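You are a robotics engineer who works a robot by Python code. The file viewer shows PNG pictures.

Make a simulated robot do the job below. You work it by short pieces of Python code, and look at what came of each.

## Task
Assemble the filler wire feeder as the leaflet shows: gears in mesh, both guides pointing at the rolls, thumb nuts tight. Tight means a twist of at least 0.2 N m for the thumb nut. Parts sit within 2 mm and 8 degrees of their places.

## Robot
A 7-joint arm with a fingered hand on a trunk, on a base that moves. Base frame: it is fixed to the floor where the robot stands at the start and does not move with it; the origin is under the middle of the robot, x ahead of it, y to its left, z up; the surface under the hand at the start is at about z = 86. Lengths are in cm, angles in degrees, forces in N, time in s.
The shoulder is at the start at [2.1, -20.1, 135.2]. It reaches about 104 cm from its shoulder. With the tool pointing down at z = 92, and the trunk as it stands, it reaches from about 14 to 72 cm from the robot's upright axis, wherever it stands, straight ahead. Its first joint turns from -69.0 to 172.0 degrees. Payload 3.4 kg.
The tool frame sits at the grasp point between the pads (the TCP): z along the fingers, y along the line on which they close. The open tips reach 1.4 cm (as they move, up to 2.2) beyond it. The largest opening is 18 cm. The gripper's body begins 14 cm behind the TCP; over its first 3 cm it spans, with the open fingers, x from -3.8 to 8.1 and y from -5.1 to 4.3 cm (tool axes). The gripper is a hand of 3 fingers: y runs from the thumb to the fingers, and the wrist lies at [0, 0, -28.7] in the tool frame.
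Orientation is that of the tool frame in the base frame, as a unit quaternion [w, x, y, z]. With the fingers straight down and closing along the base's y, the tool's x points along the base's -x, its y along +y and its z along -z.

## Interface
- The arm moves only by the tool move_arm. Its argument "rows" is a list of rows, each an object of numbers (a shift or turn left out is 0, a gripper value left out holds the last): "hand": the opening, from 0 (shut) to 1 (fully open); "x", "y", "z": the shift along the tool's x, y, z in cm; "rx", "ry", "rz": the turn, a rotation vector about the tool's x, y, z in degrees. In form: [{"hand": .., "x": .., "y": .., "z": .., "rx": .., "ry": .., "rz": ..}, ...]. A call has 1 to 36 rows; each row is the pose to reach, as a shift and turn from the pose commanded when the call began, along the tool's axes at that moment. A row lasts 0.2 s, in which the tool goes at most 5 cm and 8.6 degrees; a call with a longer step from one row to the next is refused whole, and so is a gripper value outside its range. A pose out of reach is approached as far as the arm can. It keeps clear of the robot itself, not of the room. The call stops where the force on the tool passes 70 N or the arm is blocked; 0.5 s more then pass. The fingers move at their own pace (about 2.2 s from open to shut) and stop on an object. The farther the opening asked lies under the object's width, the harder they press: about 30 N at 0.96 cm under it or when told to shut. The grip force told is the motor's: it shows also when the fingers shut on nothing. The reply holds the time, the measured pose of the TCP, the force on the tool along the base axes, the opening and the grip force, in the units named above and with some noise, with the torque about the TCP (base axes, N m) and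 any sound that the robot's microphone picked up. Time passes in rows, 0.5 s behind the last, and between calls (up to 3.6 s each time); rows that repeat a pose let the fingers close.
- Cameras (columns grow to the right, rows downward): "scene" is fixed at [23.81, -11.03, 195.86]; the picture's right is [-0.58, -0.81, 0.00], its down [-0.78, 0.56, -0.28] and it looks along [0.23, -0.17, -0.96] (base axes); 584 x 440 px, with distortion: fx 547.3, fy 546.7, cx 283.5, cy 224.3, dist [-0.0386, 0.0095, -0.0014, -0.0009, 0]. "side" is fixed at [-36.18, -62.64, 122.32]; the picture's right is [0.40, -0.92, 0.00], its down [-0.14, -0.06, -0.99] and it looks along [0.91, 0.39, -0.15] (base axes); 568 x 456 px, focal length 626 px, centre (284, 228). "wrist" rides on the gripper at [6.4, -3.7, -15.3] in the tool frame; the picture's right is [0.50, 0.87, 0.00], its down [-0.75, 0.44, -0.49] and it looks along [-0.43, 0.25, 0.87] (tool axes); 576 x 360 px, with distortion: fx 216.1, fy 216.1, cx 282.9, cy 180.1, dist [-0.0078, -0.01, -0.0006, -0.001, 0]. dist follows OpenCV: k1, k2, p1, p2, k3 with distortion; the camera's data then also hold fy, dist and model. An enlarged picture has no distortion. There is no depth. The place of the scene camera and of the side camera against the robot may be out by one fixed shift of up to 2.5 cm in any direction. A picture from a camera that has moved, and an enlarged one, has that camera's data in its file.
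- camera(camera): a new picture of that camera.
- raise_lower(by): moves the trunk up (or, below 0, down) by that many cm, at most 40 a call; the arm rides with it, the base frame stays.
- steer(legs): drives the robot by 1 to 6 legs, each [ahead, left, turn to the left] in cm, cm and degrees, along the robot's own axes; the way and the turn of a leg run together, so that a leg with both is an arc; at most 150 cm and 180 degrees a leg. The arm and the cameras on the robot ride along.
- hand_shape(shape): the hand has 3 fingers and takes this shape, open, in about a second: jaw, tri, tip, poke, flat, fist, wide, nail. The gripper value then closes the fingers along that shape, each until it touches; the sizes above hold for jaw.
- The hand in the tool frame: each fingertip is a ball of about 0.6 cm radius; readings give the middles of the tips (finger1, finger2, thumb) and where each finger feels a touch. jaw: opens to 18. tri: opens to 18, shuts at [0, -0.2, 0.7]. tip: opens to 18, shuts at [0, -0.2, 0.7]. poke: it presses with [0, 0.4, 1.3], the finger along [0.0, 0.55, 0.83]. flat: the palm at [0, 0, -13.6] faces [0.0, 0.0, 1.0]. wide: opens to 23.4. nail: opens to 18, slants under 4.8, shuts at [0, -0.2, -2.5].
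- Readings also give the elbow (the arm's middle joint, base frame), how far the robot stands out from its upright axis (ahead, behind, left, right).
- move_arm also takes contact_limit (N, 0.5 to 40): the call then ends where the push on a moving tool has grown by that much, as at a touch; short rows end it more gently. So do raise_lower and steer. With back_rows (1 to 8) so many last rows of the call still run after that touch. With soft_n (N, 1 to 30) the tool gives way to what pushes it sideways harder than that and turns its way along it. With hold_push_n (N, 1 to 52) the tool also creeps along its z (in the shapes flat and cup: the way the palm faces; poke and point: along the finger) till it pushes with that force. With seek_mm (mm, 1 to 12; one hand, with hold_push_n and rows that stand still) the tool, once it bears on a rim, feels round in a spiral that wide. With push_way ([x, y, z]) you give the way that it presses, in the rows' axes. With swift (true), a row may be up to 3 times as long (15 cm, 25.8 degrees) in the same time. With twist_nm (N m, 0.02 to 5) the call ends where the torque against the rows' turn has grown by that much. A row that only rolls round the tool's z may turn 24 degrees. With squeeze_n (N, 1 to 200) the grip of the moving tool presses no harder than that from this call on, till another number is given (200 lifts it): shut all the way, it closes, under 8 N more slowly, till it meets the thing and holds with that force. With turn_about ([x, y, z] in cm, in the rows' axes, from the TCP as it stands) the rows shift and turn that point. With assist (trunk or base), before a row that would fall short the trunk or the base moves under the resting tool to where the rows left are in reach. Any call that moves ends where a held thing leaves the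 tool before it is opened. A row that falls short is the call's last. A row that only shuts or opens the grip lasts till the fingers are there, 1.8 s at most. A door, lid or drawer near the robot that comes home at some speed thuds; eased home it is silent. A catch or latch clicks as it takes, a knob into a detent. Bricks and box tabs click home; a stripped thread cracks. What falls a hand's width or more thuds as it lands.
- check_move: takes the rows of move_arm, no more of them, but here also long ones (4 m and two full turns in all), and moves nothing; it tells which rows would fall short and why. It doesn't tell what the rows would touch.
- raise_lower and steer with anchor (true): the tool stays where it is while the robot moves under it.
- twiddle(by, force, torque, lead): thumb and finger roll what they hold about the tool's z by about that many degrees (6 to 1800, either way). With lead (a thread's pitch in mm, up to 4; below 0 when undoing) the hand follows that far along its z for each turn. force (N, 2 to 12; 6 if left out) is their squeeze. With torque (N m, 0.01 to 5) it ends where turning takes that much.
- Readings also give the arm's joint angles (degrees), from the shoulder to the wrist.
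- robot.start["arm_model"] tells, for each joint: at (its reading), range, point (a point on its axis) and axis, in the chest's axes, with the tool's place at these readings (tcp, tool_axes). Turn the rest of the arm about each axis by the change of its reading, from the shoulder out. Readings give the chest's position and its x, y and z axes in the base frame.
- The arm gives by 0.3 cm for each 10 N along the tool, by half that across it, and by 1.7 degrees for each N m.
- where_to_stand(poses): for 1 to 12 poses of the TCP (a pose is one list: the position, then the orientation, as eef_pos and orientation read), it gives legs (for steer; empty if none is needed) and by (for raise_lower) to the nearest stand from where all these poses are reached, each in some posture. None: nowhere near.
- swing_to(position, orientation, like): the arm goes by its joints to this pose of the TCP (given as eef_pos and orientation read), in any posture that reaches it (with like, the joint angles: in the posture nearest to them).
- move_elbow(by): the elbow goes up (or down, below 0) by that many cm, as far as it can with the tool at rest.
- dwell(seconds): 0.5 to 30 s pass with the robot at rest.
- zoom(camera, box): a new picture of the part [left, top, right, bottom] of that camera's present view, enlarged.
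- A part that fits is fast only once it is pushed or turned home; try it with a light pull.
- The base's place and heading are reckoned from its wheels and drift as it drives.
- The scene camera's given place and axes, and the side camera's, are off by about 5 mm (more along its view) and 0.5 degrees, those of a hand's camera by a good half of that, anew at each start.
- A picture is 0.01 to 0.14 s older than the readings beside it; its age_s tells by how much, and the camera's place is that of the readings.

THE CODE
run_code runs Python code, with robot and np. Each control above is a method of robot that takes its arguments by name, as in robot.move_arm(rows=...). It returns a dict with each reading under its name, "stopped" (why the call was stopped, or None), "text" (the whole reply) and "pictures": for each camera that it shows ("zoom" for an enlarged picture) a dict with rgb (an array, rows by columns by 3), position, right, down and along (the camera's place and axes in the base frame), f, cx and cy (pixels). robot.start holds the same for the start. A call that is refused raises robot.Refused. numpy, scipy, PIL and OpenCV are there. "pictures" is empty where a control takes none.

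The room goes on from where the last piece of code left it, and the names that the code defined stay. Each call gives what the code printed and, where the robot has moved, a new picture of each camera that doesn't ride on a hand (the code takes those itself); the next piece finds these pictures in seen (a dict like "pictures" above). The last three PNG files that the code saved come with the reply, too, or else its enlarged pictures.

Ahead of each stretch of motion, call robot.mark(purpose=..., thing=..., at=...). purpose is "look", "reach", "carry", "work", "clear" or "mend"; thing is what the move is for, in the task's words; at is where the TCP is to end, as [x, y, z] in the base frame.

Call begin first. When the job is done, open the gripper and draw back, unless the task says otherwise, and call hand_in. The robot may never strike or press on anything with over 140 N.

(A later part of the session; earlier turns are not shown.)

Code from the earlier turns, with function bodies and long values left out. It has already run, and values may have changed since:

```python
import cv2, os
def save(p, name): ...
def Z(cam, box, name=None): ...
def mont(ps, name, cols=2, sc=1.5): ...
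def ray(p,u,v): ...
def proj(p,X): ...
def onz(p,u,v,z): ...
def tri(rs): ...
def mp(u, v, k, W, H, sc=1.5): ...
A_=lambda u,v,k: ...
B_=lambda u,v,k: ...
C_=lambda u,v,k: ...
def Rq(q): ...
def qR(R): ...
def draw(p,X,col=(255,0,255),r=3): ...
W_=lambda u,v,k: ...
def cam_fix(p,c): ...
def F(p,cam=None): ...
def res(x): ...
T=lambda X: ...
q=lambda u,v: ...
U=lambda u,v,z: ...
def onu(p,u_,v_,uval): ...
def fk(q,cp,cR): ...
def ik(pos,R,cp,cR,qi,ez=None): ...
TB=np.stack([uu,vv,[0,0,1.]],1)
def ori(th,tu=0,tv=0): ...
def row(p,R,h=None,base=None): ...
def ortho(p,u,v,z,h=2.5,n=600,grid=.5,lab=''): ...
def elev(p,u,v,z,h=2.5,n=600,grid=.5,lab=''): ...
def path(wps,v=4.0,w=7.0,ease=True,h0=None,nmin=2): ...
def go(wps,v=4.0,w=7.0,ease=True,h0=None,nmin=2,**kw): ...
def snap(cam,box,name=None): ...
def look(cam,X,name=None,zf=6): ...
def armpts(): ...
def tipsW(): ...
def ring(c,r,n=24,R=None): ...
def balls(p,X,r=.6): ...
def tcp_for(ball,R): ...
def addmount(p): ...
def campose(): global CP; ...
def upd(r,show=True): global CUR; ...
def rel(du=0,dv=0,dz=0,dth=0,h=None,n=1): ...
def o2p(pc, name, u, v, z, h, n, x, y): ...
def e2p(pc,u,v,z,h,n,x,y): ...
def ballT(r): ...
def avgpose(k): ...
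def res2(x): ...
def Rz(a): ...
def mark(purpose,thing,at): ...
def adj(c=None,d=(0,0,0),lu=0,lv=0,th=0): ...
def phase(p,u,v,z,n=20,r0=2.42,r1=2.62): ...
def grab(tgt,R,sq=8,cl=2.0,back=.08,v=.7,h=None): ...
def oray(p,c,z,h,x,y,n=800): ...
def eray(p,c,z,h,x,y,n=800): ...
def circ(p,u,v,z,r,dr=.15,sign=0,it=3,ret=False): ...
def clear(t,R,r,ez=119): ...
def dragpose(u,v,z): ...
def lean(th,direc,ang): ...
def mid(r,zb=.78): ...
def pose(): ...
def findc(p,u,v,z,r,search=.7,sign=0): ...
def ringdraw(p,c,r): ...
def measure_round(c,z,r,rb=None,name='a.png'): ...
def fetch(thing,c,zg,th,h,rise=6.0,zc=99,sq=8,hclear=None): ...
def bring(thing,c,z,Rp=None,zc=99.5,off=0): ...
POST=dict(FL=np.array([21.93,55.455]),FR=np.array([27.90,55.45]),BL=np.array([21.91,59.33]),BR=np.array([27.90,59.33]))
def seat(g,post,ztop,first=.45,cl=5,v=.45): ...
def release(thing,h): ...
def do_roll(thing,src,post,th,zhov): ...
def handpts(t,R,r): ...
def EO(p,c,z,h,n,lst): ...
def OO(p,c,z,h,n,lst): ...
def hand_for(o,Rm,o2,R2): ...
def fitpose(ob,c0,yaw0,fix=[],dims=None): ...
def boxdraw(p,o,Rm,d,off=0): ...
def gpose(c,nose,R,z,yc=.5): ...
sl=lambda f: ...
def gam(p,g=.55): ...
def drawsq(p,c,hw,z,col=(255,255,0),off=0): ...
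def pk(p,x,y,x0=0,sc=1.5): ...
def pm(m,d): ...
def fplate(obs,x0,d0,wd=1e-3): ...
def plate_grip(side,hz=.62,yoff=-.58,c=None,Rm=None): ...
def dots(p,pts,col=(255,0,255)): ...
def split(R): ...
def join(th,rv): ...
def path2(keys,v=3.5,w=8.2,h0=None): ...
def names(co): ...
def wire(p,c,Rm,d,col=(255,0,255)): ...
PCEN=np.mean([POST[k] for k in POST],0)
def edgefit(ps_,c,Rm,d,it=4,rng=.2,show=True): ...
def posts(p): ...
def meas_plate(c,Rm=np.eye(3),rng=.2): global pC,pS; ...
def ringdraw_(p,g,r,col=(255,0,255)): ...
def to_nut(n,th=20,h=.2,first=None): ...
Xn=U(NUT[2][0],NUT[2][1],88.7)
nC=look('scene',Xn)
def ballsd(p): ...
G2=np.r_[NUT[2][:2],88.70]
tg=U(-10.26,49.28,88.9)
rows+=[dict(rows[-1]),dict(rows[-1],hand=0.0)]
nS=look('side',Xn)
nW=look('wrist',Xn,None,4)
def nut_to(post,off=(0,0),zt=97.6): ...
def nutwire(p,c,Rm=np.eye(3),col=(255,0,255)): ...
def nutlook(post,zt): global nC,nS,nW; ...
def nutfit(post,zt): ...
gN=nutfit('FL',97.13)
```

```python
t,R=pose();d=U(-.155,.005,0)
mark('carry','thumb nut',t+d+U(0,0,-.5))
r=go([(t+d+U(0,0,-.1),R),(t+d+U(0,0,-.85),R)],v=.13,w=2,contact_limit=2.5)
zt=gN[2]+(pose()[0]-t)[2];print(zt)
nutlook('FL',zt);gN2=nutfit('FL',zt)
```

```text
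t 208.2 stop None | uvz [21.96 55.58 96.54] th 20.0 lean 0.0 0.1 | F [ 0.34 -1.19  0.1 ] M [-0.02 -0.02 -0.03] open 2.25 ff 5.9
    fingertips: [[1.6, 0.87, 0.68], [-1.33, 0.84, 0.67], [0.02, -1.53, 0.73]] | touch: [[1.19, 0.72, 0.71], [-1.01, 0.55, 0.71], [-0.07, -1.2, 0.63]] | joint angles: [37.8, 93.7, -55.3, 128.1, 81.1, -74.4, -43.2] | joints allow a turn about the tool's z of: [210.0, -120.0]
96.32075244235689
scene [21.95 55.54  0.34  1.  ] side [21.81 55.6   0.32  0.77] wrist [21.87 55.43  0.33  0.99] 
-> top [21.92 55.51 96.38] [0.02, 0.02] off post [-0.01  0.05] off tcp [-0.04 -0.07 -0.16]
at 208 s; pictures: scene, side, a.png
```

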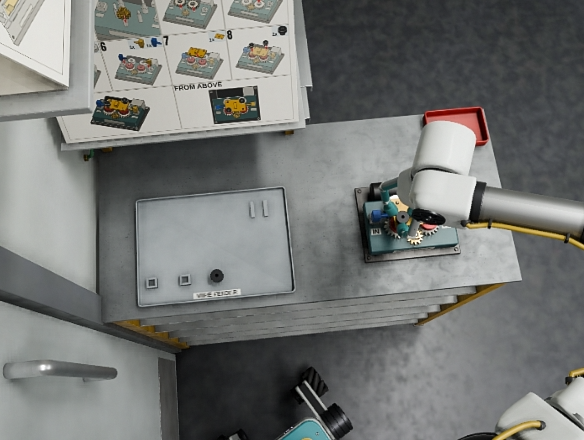

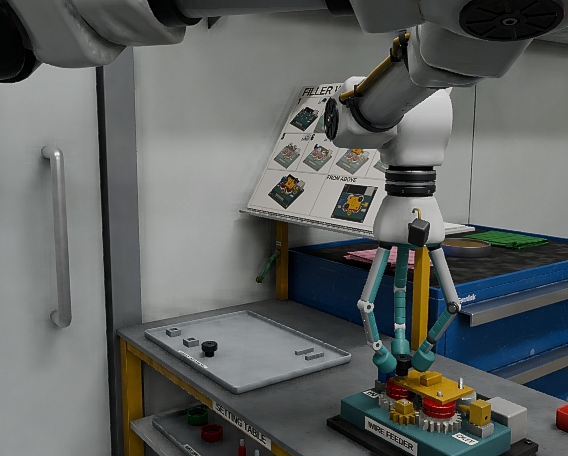

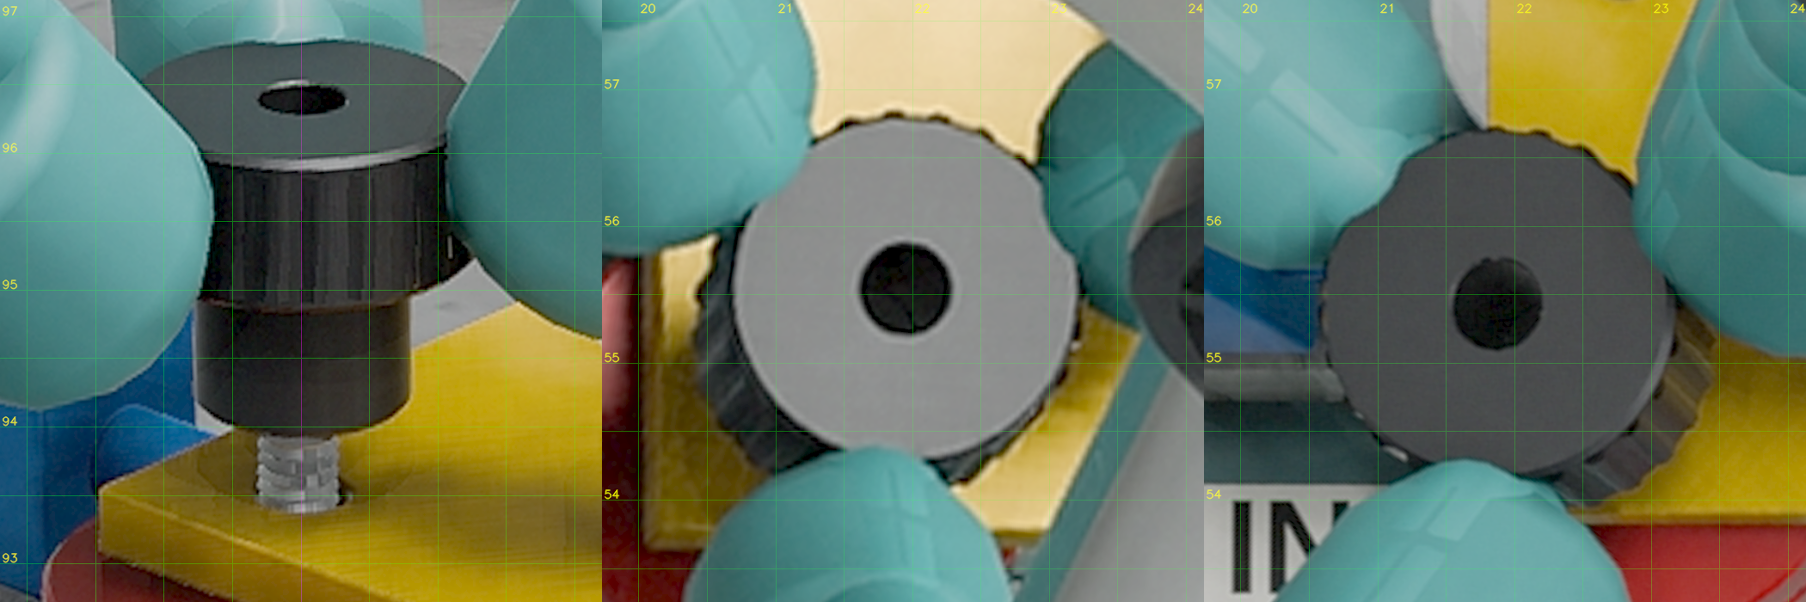

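```python
t,R=pose();d=U(0,-.05,0)
r=go([(t+d+U(0,0,-.1),R),(t+d+U(0,0,-.7),R)],v=.12,w=2,contact_limit=2.5)
zt=gN2[2]+(pose()[0]-t)[2];print(zt)
nutlook('FL',zt);gN3=nutfit('FL',zt)
```

```text
t 210.1 stop stopped in row 7: the force on the tool changed by as much as was asked; the commanded pose now lies on the row's line, as far along as the tool got | uvz [21.89 55.46 96.3 ] th 20.0 lean 0.1 -0.0 | F [-0.72  0.04  1.  ] M [-0.01 -0.01 -0.02] open 2.25 ff 7.2
    fingertips: [[1.53, 0.83, 0.75], [-1.33, 0.84, 0.67], [0.02, -1.53, 0.73]] | touch: [[1.3, 0.57, 0.73], [-0.92, 0.6, 0.7], [-0.01, -1.17, 0.73]] | joint angles: [37.4, 93.7, -55.5, 128.2, 80.6, -73.9, -43.0] | joints allow a turn about the tool's z of: [210.0, -120.0] | stopped in row 7: the force on the tool changed by as much as was asked; the commanded pose now lies on the row's line, as far along as the tool got
96.13735634073277
scene [21.94 55.45  0.34  1.  ] side [22.   55.34  0.32  0.81] wrist [21.91 55.41  0.33  1.  ] 
-> top [21.93 55.44 96.1 ] [0.02, 0.02] off post [ 0.   -0.01] off tcp [ 0.04 -0.02 -0.2 ]
at 210 s; pictures: scene, side, a.png
```

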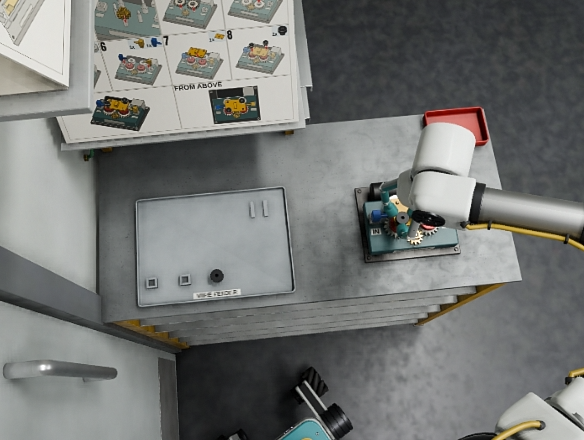

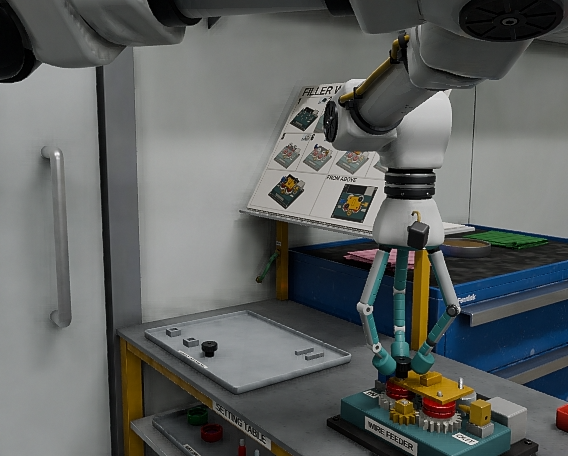

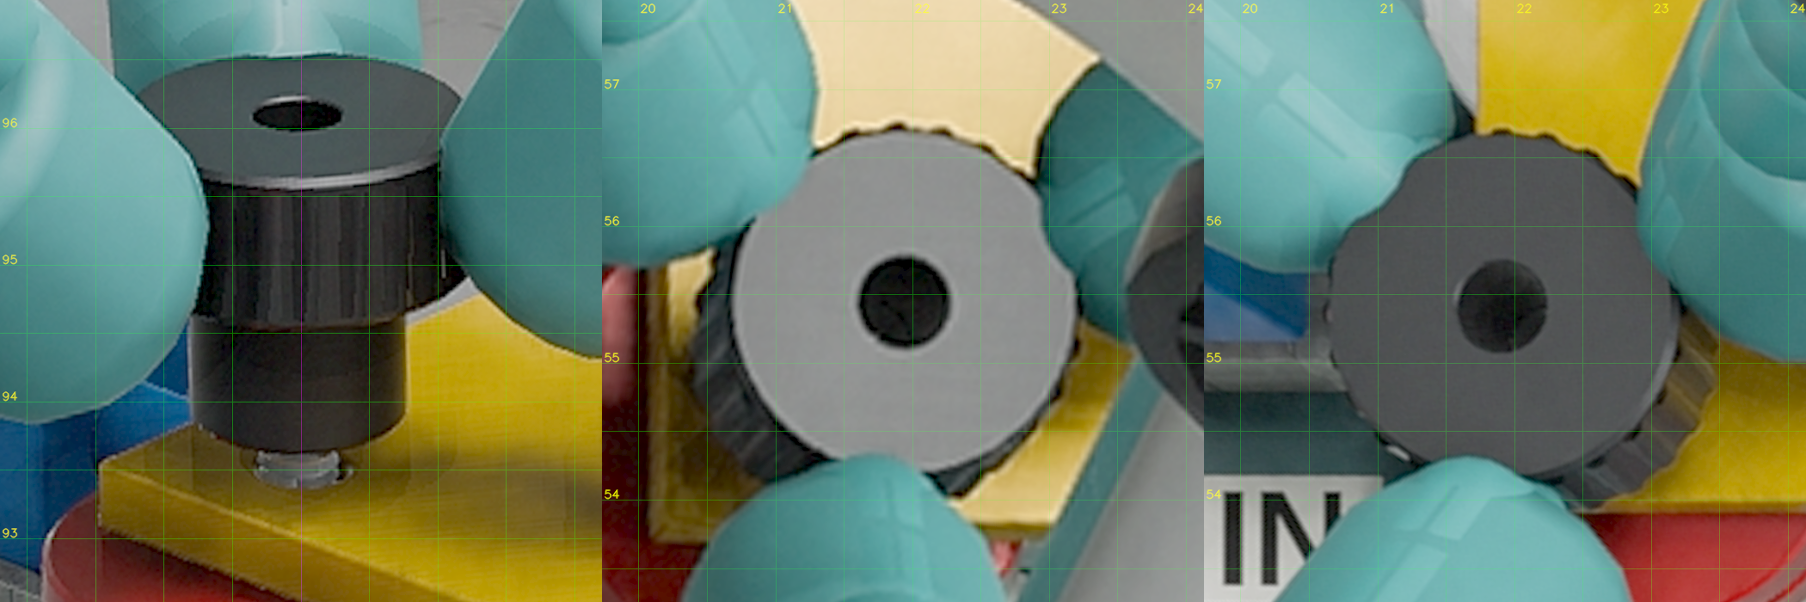

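```python
mark('work','thumb nut',pose()[0]-[0,0,.4])
r=upd(robot.twiddle(by=720,lead=1.0,torque=.28));print(r['text'])
nutlook('FL',95.9);gN4=nutfit('FL',95.9)
```

```text
t 250.4 stop None | uvz [21.97 55.38 96.11] th -160.1 lean -0.2 0.3 | F [-0.3  -0.29 -0.3 ] M [0.   0.01 0.02] open 2.97 ff 0.0
    mean force: [0.0, -0.56, -0.54] | fingertips: [[1.91, 1.06, 0.73], [-1.76, 1.05, 0.64], [0.0, -2.16, 0.72]] | joint angles: [21.4, 94.4, -40.5, 128.3, 80.8, -72.8, 137.7] | fingers rolled: 720.0 | strokes: 5
time_s: 250.4
eef_pos: [36.91, -46.85, 96.17]
orientation: [0.0, 0.996, -0.089, -0.002]
contact_force: [-0.1, 0.4, -0.3]
mean force: [0.0, -0.56, -0.54]
moment: [0.01, -0.01, 0.02]
opening: 2.97
finger_force: 0.0
shape: tip
fingertips: [[1.91, 1.06, 0.73], [-1.76, 1.05, 0.64], [0.0, -2.16, 0.72]]
joint angles: [21.4, 94.4, -40.5, 128.3, 80.8, -72.8, 137.7]
elbow: [4.11, -58.69, 136.34]
trunk travel left (down, up): [-45.3, 8.9]
robot x, y, heading: [-0.04, 0.26, -0.3]
stands out: [46.2, 25.7, 23.9, 66.9]
chest position: [0.37, -0.86, 134.71]
chest axes: [[1.0, 0.0, -0.0057], [0.0, 1.0, 0.0062], [0.0057, -0.0062, 1.0]]
fingers rolled: 720.0
strokes: 5
scene [21.95 55.47  0.34  1.  ] side [21.93 55.29  0.33  0.41] wrist [21.98 55.31  0.34  1.  ] 
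-> top [21.9  55.42 95.89] [0.07, 0.07] off post [-0.03 -0.04] off tcp [-0.07  0.04 -0.22]
at 250 s; pictures: scene, side, a.png
```

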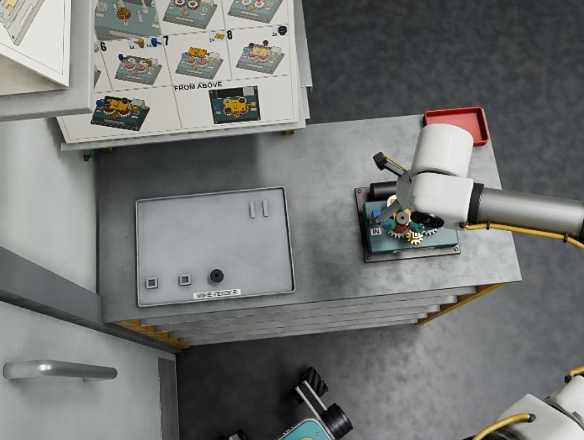

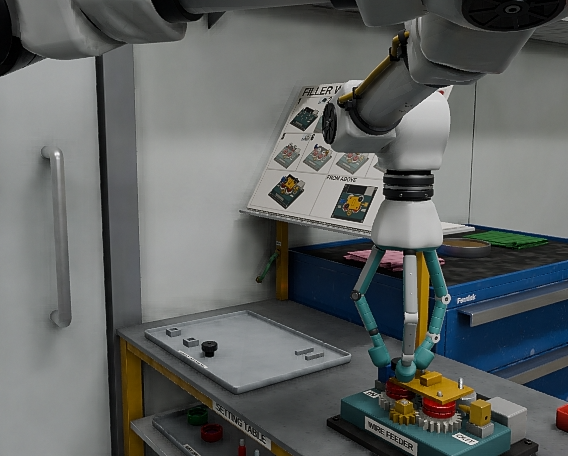

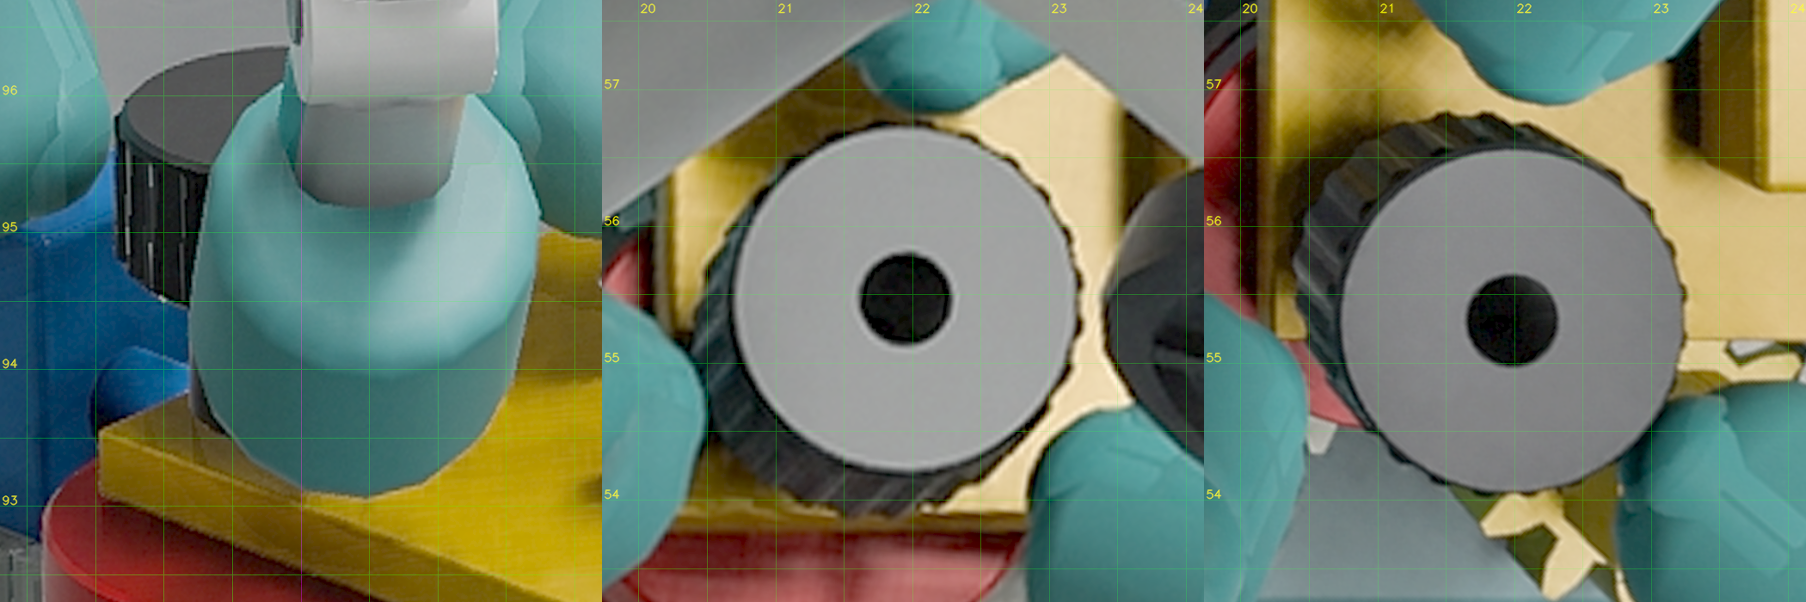

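```python
r=upd(robot.twiddle(by=1260,lead=1.0,torque=.28));print(r['text'])
nutlook('FL',95.7);gN4=nutfit('FL',95.7)
```

```text
t 311.2 stop None | uvz [22.17 55.4  95.78] th -170.0 lean -0.2 0.2 | F [-0.35 -0.78 -0.4 ] M [ 0.02 -0.03 -0.01] open 3.16 ff 0.1
    mean force: [-0.41, 0.42, 0.21] | fingertips: [[1.91, 1.06, 0.73], [-1.88, 1.04, 0.74], [0.0, -2.16, 0.72]] | joint angles: [14.0, 95.6, -34.6, 128.2, 81.0, -70.7, 147.7] | fingers rolled: 910.0 | strokes: 6
time_s: 311.2
eef_pos: [36.79, -46.97, 95.86]
orientation: [0.001, 0.985, -0.175, -0.002]
contact_force: [-0.5, 0.7, -0.4]
mean force: [-0.41, 0.42, 0.21]
moment: [-0.03, 0.0, -0.01]
opening: 3.16
finger_force: 0.1
shape: tip
fingertips: [[1.91, 1.06, 0.73], [-1.88, 1.04, 0.74], [0.0, -2.16, 0.72]]
joint angles: [14.0, 95.6, -34.6, 128.2, 81.0, -70.7, 147.7]
elbow: [4.35, -58.87, 137.31]
trunk travel left (down, up): [-45.3, 8.9]
robot x, y, heading: [-0.04, 0.26, -0.3]
stands out: [46.5, 25.7, 23.9, 66.9]
chest position: [0.37, -0.84, 134.71]
chest axes: [[1.0, 0.0, -0.0056], [0.0, 1.0, 0.006], [0.0056, -0.006, 1.0]]
fingers rolled: 910.0
strokes: 6
scene [21.95 55.46  0.34  0.99] side [22.3  55.39  0.33  0.52] wrist [22.02 55.48  0.34  0.94] 
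-> top [22.04 55.57 95.55] [0.08, 0.08] off post [0.11 0.12] off tcp [-0.14  0.17 -0.23]
at 311 s; pictures: scene, side, a.png
```

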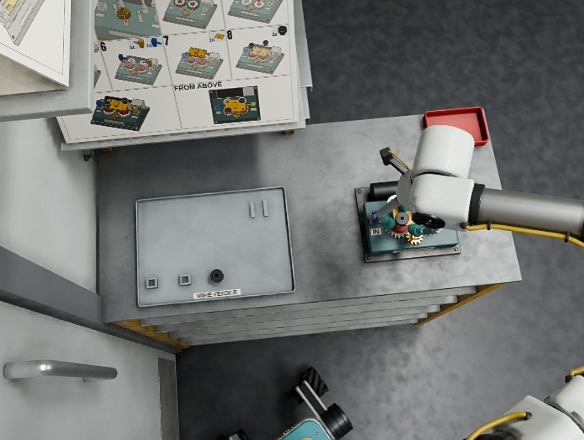

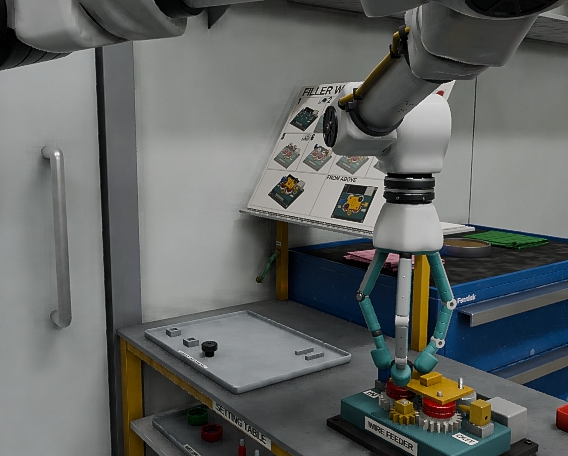

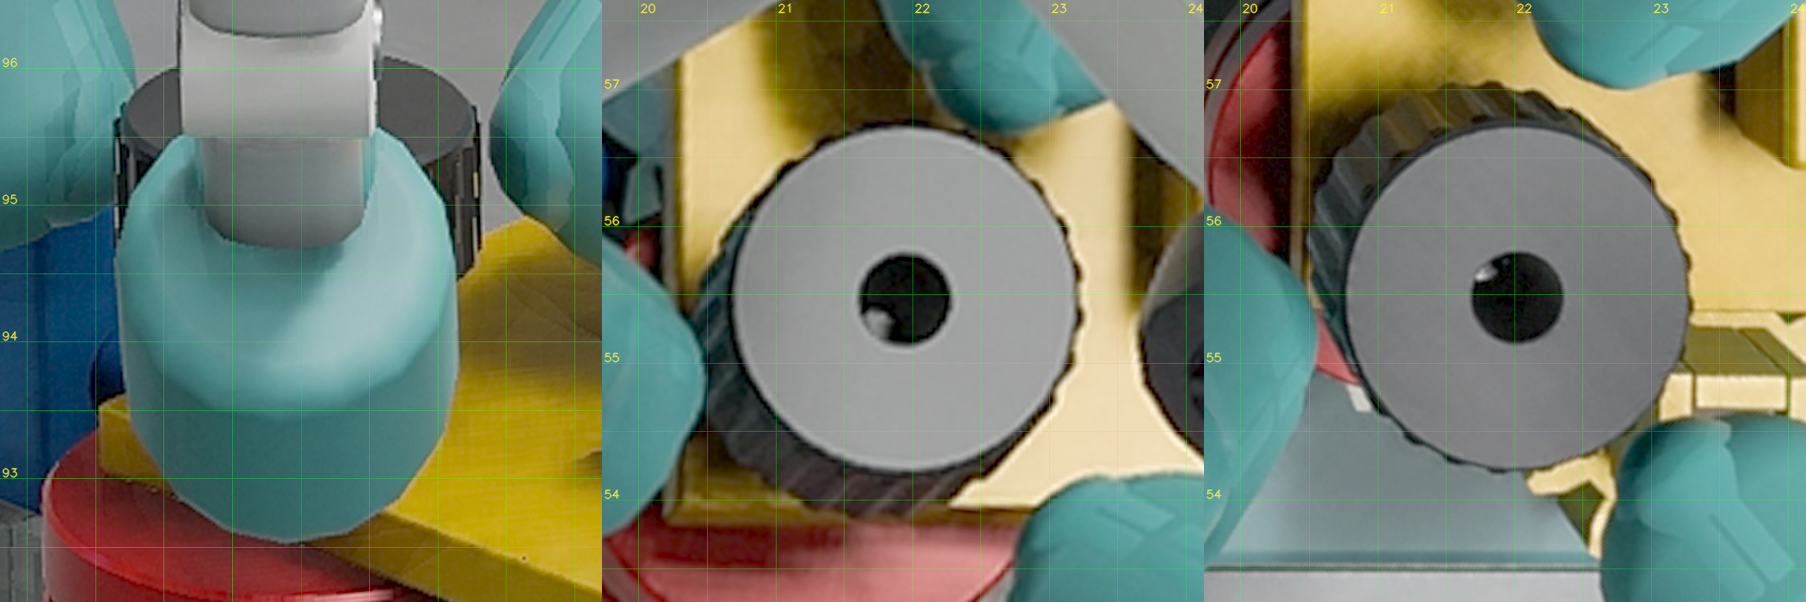

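```python
print({k:v for k,v in r.items() if k in('stopped','fingers rolled','strokes')},[k for k in r.keys()])
r0=robot.twiddle(by=540,lead=1.0,torque=.28);r=upd(r0);print(r0['text'],r0['stopped'])
nutlook('FL',95.7)
```

```text
{'stopped': None, 'fingers rolled': 910.0, 'strokes': 6} ['stopped', 'text', 'time_s', 'eef_pos', 'orientation', 'contact_force', 'mean force', 'moment', 'opening', 'finger_force', 'shape', 'fingertips', 'joint angles', 'elbow', 'trunk travel left (down, up)', 'robot x, y, heading', 'stands out', 'chest position', 'chest axes', 'fingers rolled', 'strokes', 'pictures']
t 373.8 stop the grip shut on nothing | uvz [21.37 55.83 96.96] th -138.1 lean 0.1 0.5 | F [-0.4  -0.11 -0.1 ] M [-0.    0.02  0.01] open 0.0 ff 26.5
    mean force: [-1.37, -0.6, 1.36] | fingertips: [[-2.79, -0.09, -0.61], [1.04, -1.72, -0.52], [-0.03, 1.57, -0.15]] | joint angles: [13.6, 94.1, -30.9, 127.7, 82.3, -73.9, 115.5] | fingers rolled: 249.0 | strokes: 8 | stopped: the grip shut on nothing
time_s: 373.8
eef_pos: [37.48, -46.51, 97.0]
orientation: [-0.003, 0.995, 0.102, -0.002]
contact_force: [0.1, 0.4, -0.1]
mean force: [-1.37, -0.6, 1.36]
moment: [0.02, -0.01, 0.01]
opening: 0.0
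finger_force: 26.5
shape: tip
fingertips: [[-2.79, -0.09, -0.61], [1.04, -1.72, -0.52], [-0.03, 1.57, -0.15]]
joint angles: [13.6, 94.1, -30.9, 127.7, 82.3, -73.9, 115.5]
elbow: [4.87, -58.73, 136.1]
trunk travel left (down, up): [-45.3, 8.9]
robot x, y, heading: [-0.04, 0.26, -0.3]
stands out: [45.4, 25.7, 23.9, 66.8]
chest position: [0.38, -0.84, 134.71]
chest axes: [[1.0, 0.0, -0.0057], [0.0, 1.0, 0.006], [0.0057, -0.006, 1.0]]
fingers rolled: 249.0
strokes: 8
stopped: the grip shut on nothing the grip shut on nothing
at 374 s; pictures: scene, side, a.png
```

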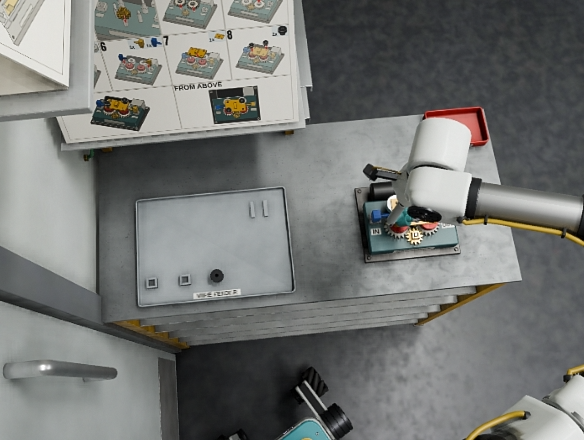

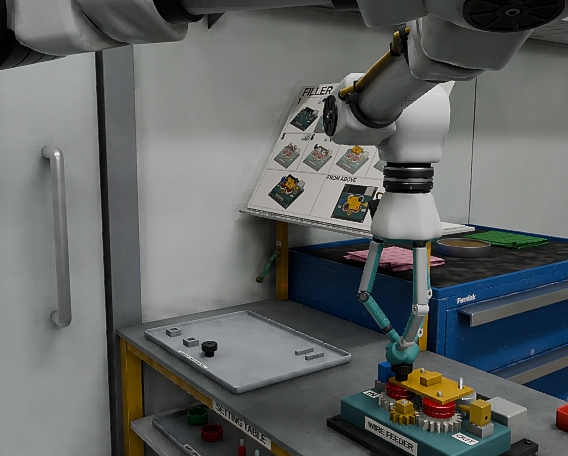

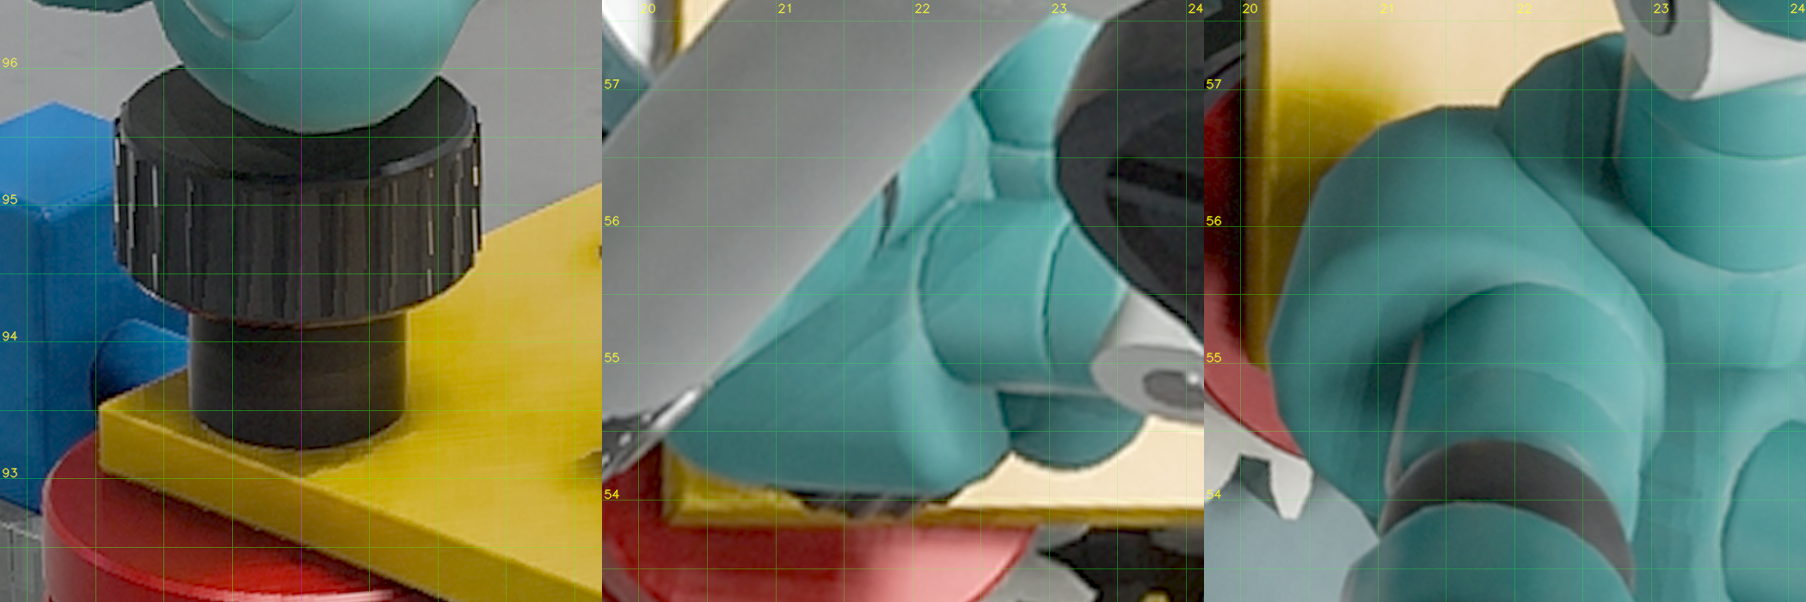

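```python
c3,R3=meas_plate([PCEN[0],PCEN[1],93.53])
a=look('side',U(23,56,96),None,4);b=look('scene',U(25,56,92),None,4)
mont([ballsd(a),b],'b.png',2,1.55)
print([T(x) for x in tipsW()])
```

```text
c [24.95 57.41 93.52] yaw 0.05 lean u 0.03 v -0.65 n 171 inl 0.78
FL [ 0.04  0.02 93.04]
FR [ 0.04  0.03 93.04]
BL [ 0.05  0.02 93.08]
BR [ 0.04  0.03 93.08]
[array([23.17, 53.7 , 97.59]), array([19.4 , 55.46, 97.49]), array([22.56, 56.86, 97.1 ])]
at 378 s; pictures: a.png, b.png
```

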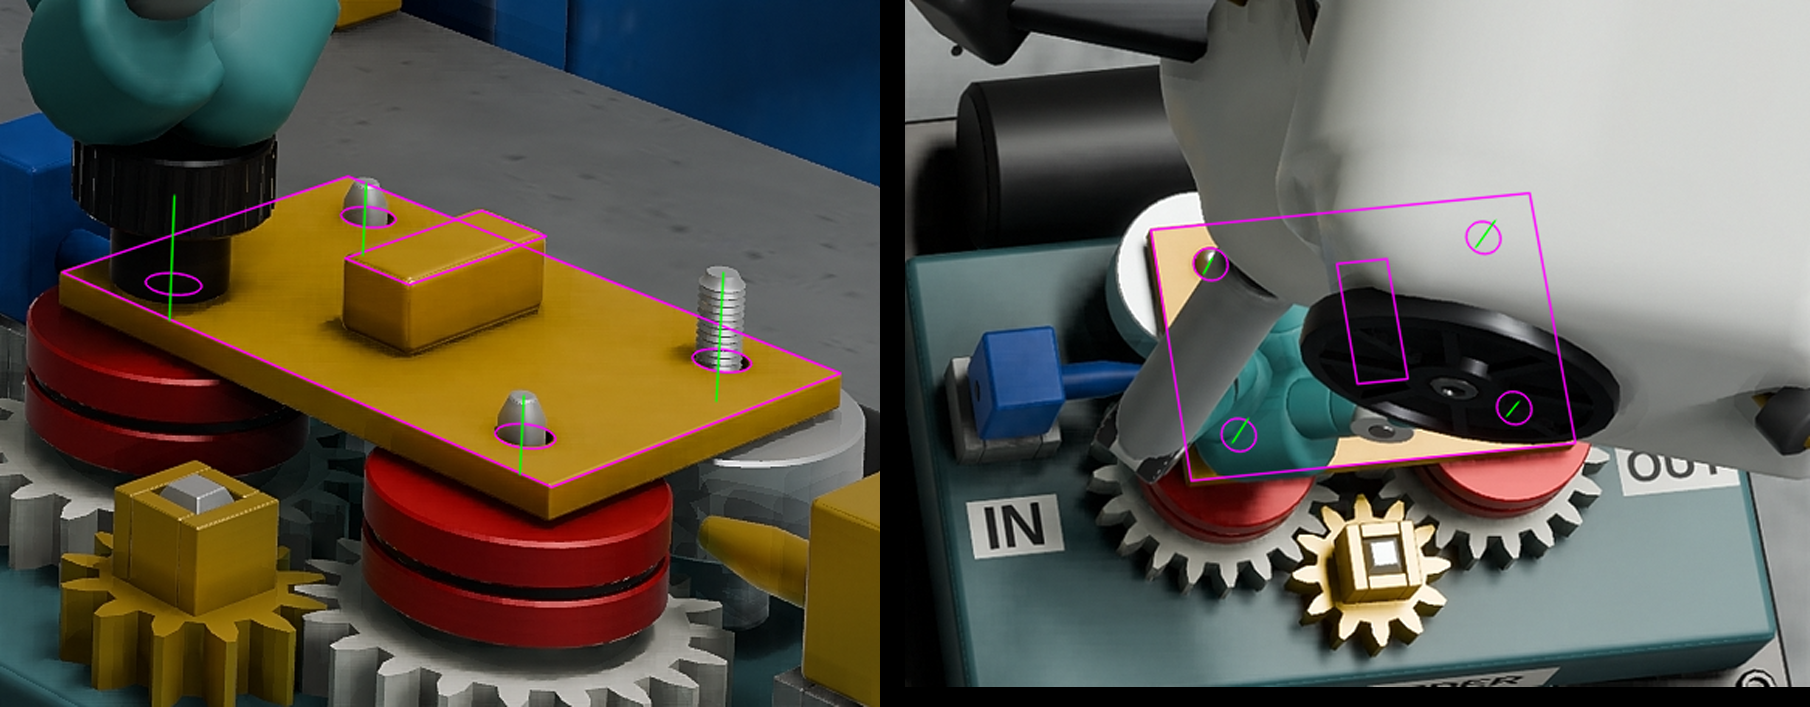

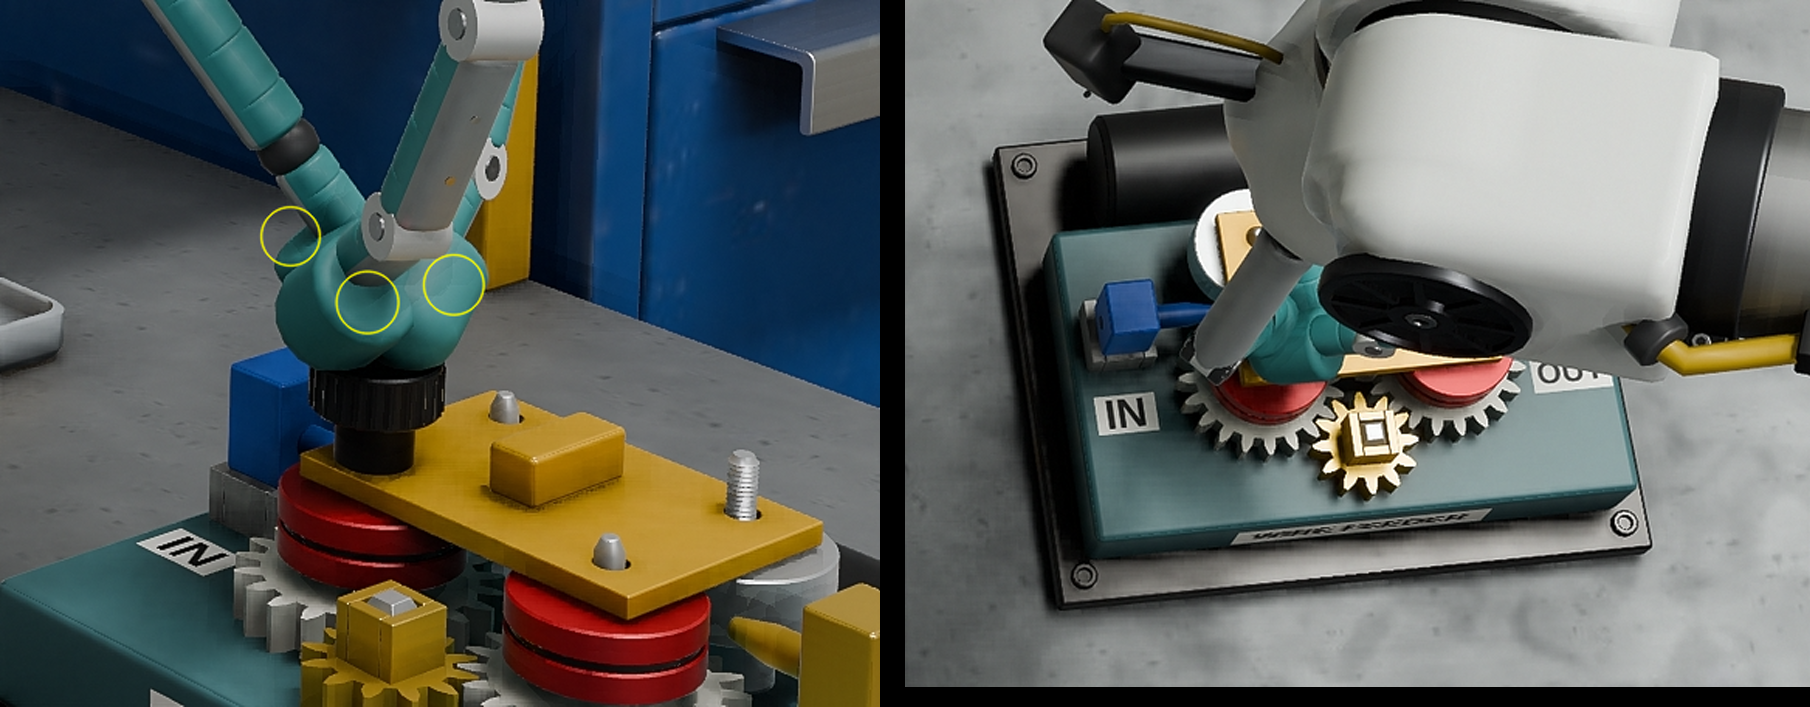

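```python
t,R=pose();th0,rv0=split(R);th0%=360;c0=T(t);g=np.r_[POST['FL'],97.3]
keys=[(c0,th0,rv0,.2),(c0*.6+g*.4+[0,0,.25],th0+20,rv0*.5,.2),(g,350,np.zeros(3),.2)]
rows,_=path2(keys,w=8.4)
mark('mend','thumb nut',U(*POST['FL'],95.72))
r=upd(robot.move_arm(rows=rows,squeeze_n=8))
nutlook('FL',95.69);gN4=nutfit('FL',95.69)
```

```text
t 381.5 stop None | uvz [21.84 55.37 97.26] th -10.0 lean -0.0 -0.3 | F [ 0.9   0.64 -0.6 ] M [ 0.01 -0.04  0.04] open 3.53 ff 0.1
    fingertips: [[2.06, 1.23, 0.7], [-2.09, 1.1, 0.67], [-0.03, -2.47, 0.77]] | joint angles: [11.5, 97.2, -30.5, 129.0, 82.9, -70.8, -12.2] | joints allow a turn about the tool's z of: [180.0, -160.0]
scene [21.46 55.9   0.34  0.42] side [21.92 55.43  0.32  0.71] wrist [21.97 55.3   0.34  0.98] 
-> top [21.5  55.94 95.45] [0.03, 0.03] off post [-0.43  0.48] off tcp [-0.34  0.56 -1.81]
at 381 s; pictures: scene, side, a.png
```

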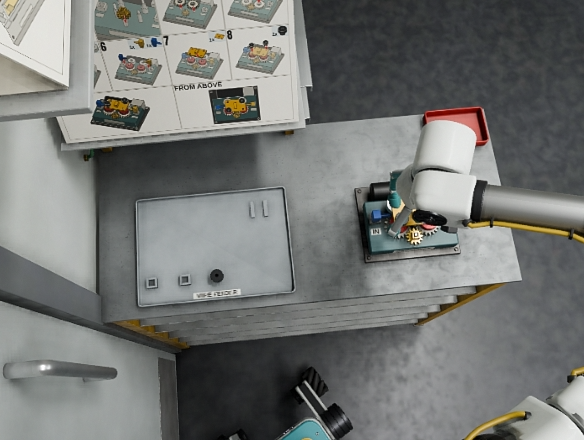

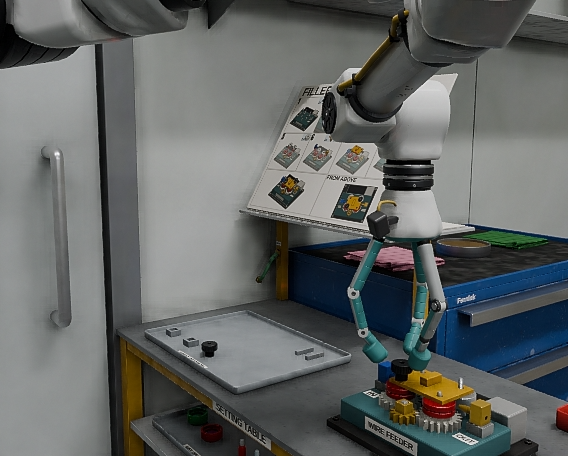

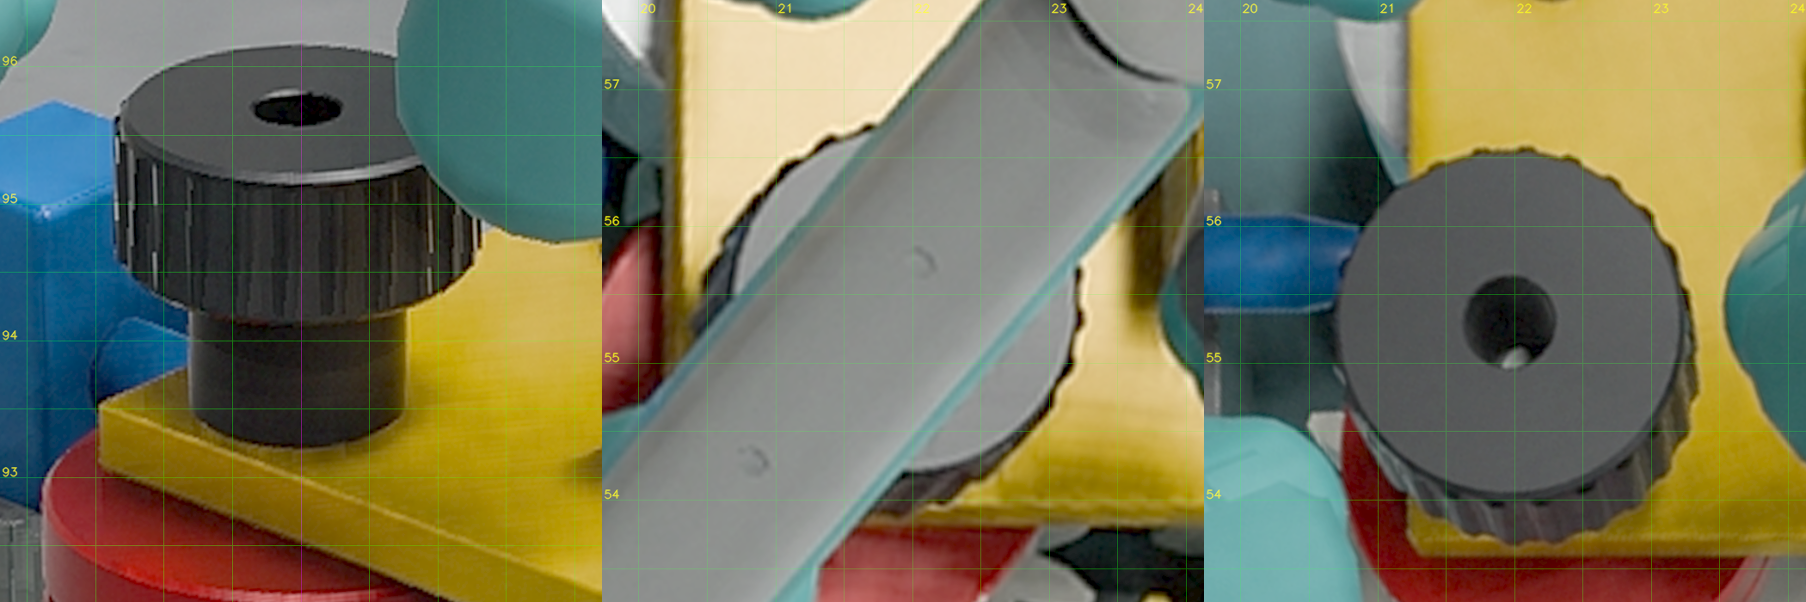

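```python
t,R=pose();tg=t+U(.11,0,0);tg[2]=95.72
rows=path([(tg,ori(350))],v=.8,w=3);rows+=[dict(rows[-1],hand=0.0)]+[dict(rows[-1],hand=0.0)]*2
r=upd(robot.move_arm(rows=rows,squeeze_n=14))
w0=look('wrist',U(*POST['FL'],95.7),None,5)
mont([gam(ortho(w0,*POST['FL'],95.7,2.4,800),.55),gam(elev(look('side',U(*POST['FL'],95)),*POST['FL'],95,2.4,800),.55)],'a.png',2,1)
```

```text
t 384.1 stop None | uvz [22.03 55.42 95.7 ] th -10.1 lean -0.1 -0.1 | F [ 0.83 -1.83 -1.1 ] M [ 0.    0.01 -0.04] open 2.32 ff 13.8
    mean force: [-0.75, 0.18, 0.33] | fingertips: [[1.49, 0.87, 0.64], [-1.37, 0.79, 0.74], [0.03, -1.65, 0.63]] | touch: [[1.16, 0.65, 0.72], [-1.14, 0.54, 0.71], [0.03, -1.17, 0.54]] | joint angles: [10.5, 95.9, -31.5, 128.2, 80.9, -69.9, -12.1] | joints allow a turn about the tool's z of: [180.0, -160.0]
at 384 s; pictures: scene, side, a.png
```

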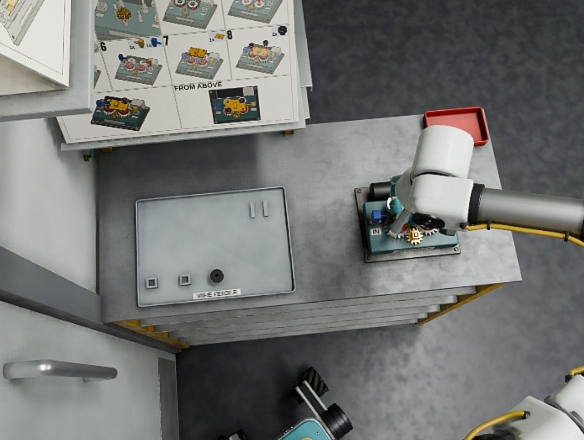

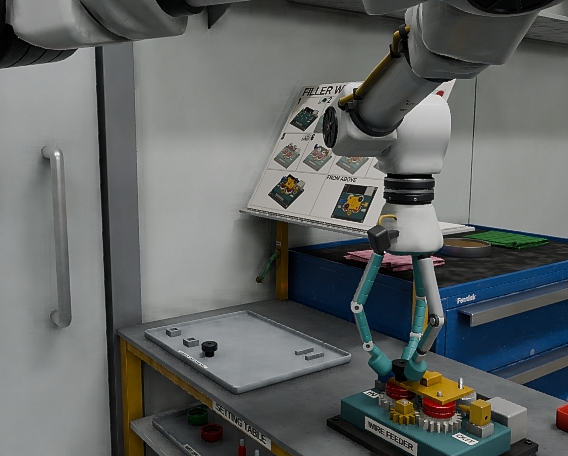

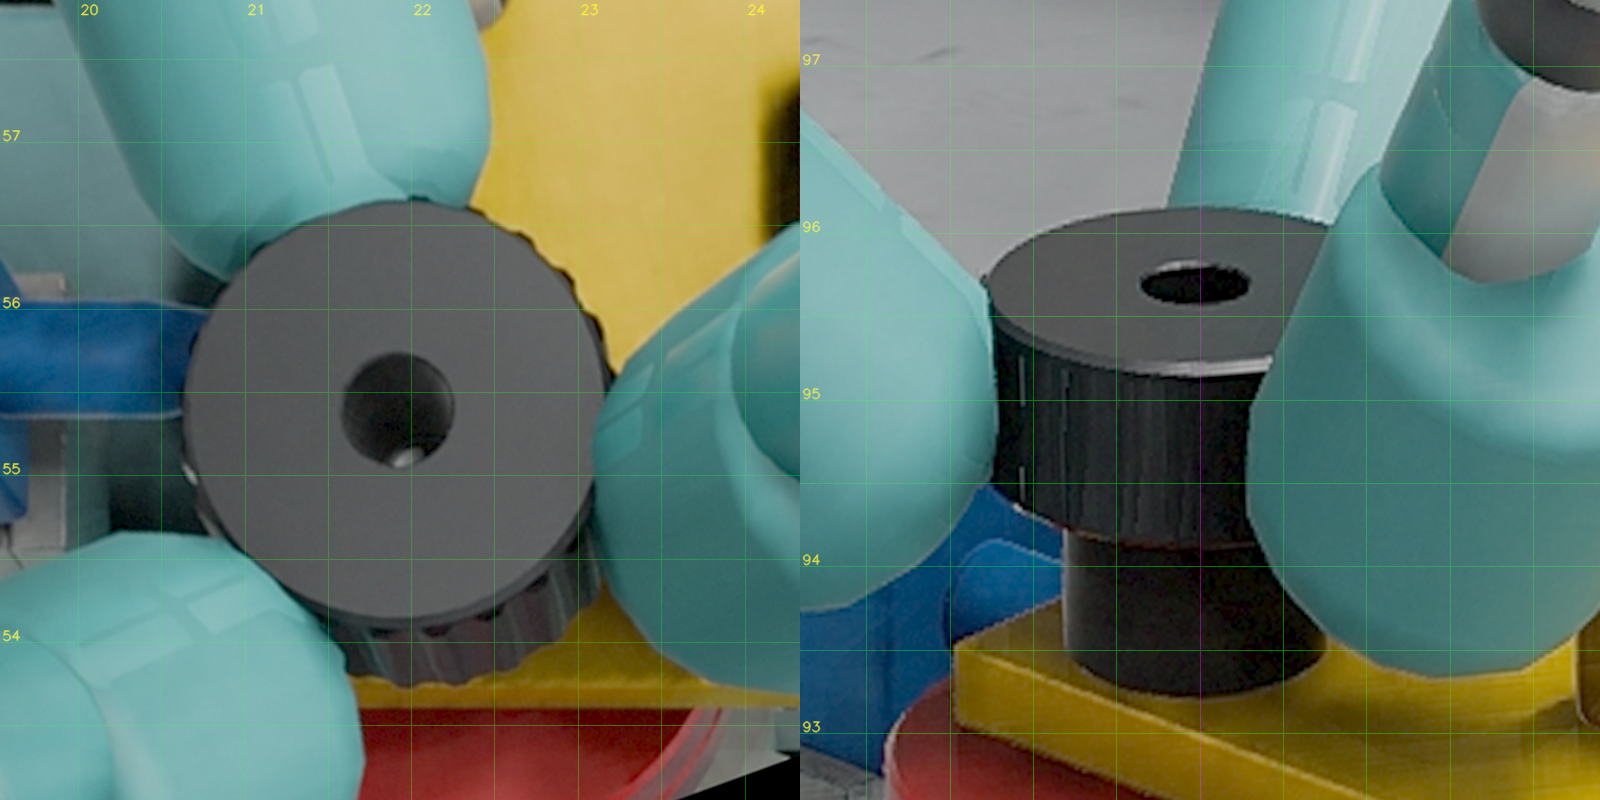

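```python
mark('work','thumb nut',pose()[0])
r0=robot.move_arm(rows=[{'rz':2.5*i} for i in range(1,17)],twist_nm=.26);r=upd(r0);print(r0['text'][:700])
w1=look('wrist',U(*POST['FL'],95.7),None,5)
mont([gam(ortho(w0,*POST['FL'],95.7,2.4,800),.55),gam(ortho(w1,*POST['FL'],95.7,2.4,800),.55)],'a.png',2,1)
```

```text
t 387.7 stop stopped in row 11: the torque grew by the amount asked; the commanded pose is now the measured one | uvz [22.04 55.42 95.67] th -34.1 lean 0.2 0.1 | F [ 0.25 -0.43  0.3 ] M [0.04 0.03 0.23] open 2.29 ff 14.6
    fingertips: [[1.48, 0.94, 0.61], [-1.4, 0.72, 0.65], [0.03, -1.65, 0.63]] | touch: [[1.11, 0.68, 0.56], [-1.26, 0.57, 0.64], [0.02, -1.34, 0.57]] | joint angles: [10.9, 95.9, -31.8, 128.0, 81.3, -69.8, 11.7] | joints allow a turn about the tool's z of: [160.0, -180.0] | stopped in row 11: the torque grew by the amount asked; the commanded pose is now the measured one
time_s: 387.7
eef_pos: [36.77, -46.82, 95.66]
orientation: [-0.002, 0.532, 0.846, 0.003]
contact_force: [-0.5, 0.0, 0.3]
moment: [0.01, -0.05, 0.23]
opening: 2.29
finger_force: 14.6
shape: tip
fingertips: [[1.48, 0.94, 0.61], [-1.4, 0.72, 0.65], [0.03, -1.65, 0.63]]
touch: [[1.11, 0.68, 0.56], [-1.26, 0.57, 0.64], [0.02, -1.34, 0.57]]
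joint angles: [10.9, 95.9, -31.8, 128.0, 81.3, -69.8, 11.7]
elbow: [4.24, -58.37, 137.26]
joints allow a turn about the tool's z of: [160.0, -180.0]
trunk travel left (down, up): [-45.3, 8.9]
robot x, y, heading: [-0.04, 0.26, -0.3]
stands out: [42.9, 25.7, 23.9, 66.9]
chest position: [0.35, -0.86, 134.71]
chest axes: [[1.0, 0.0001, -0.0055], [0.0, 1.0, 0.0062]
at 388 s; pictures: scene, side, a.png
```

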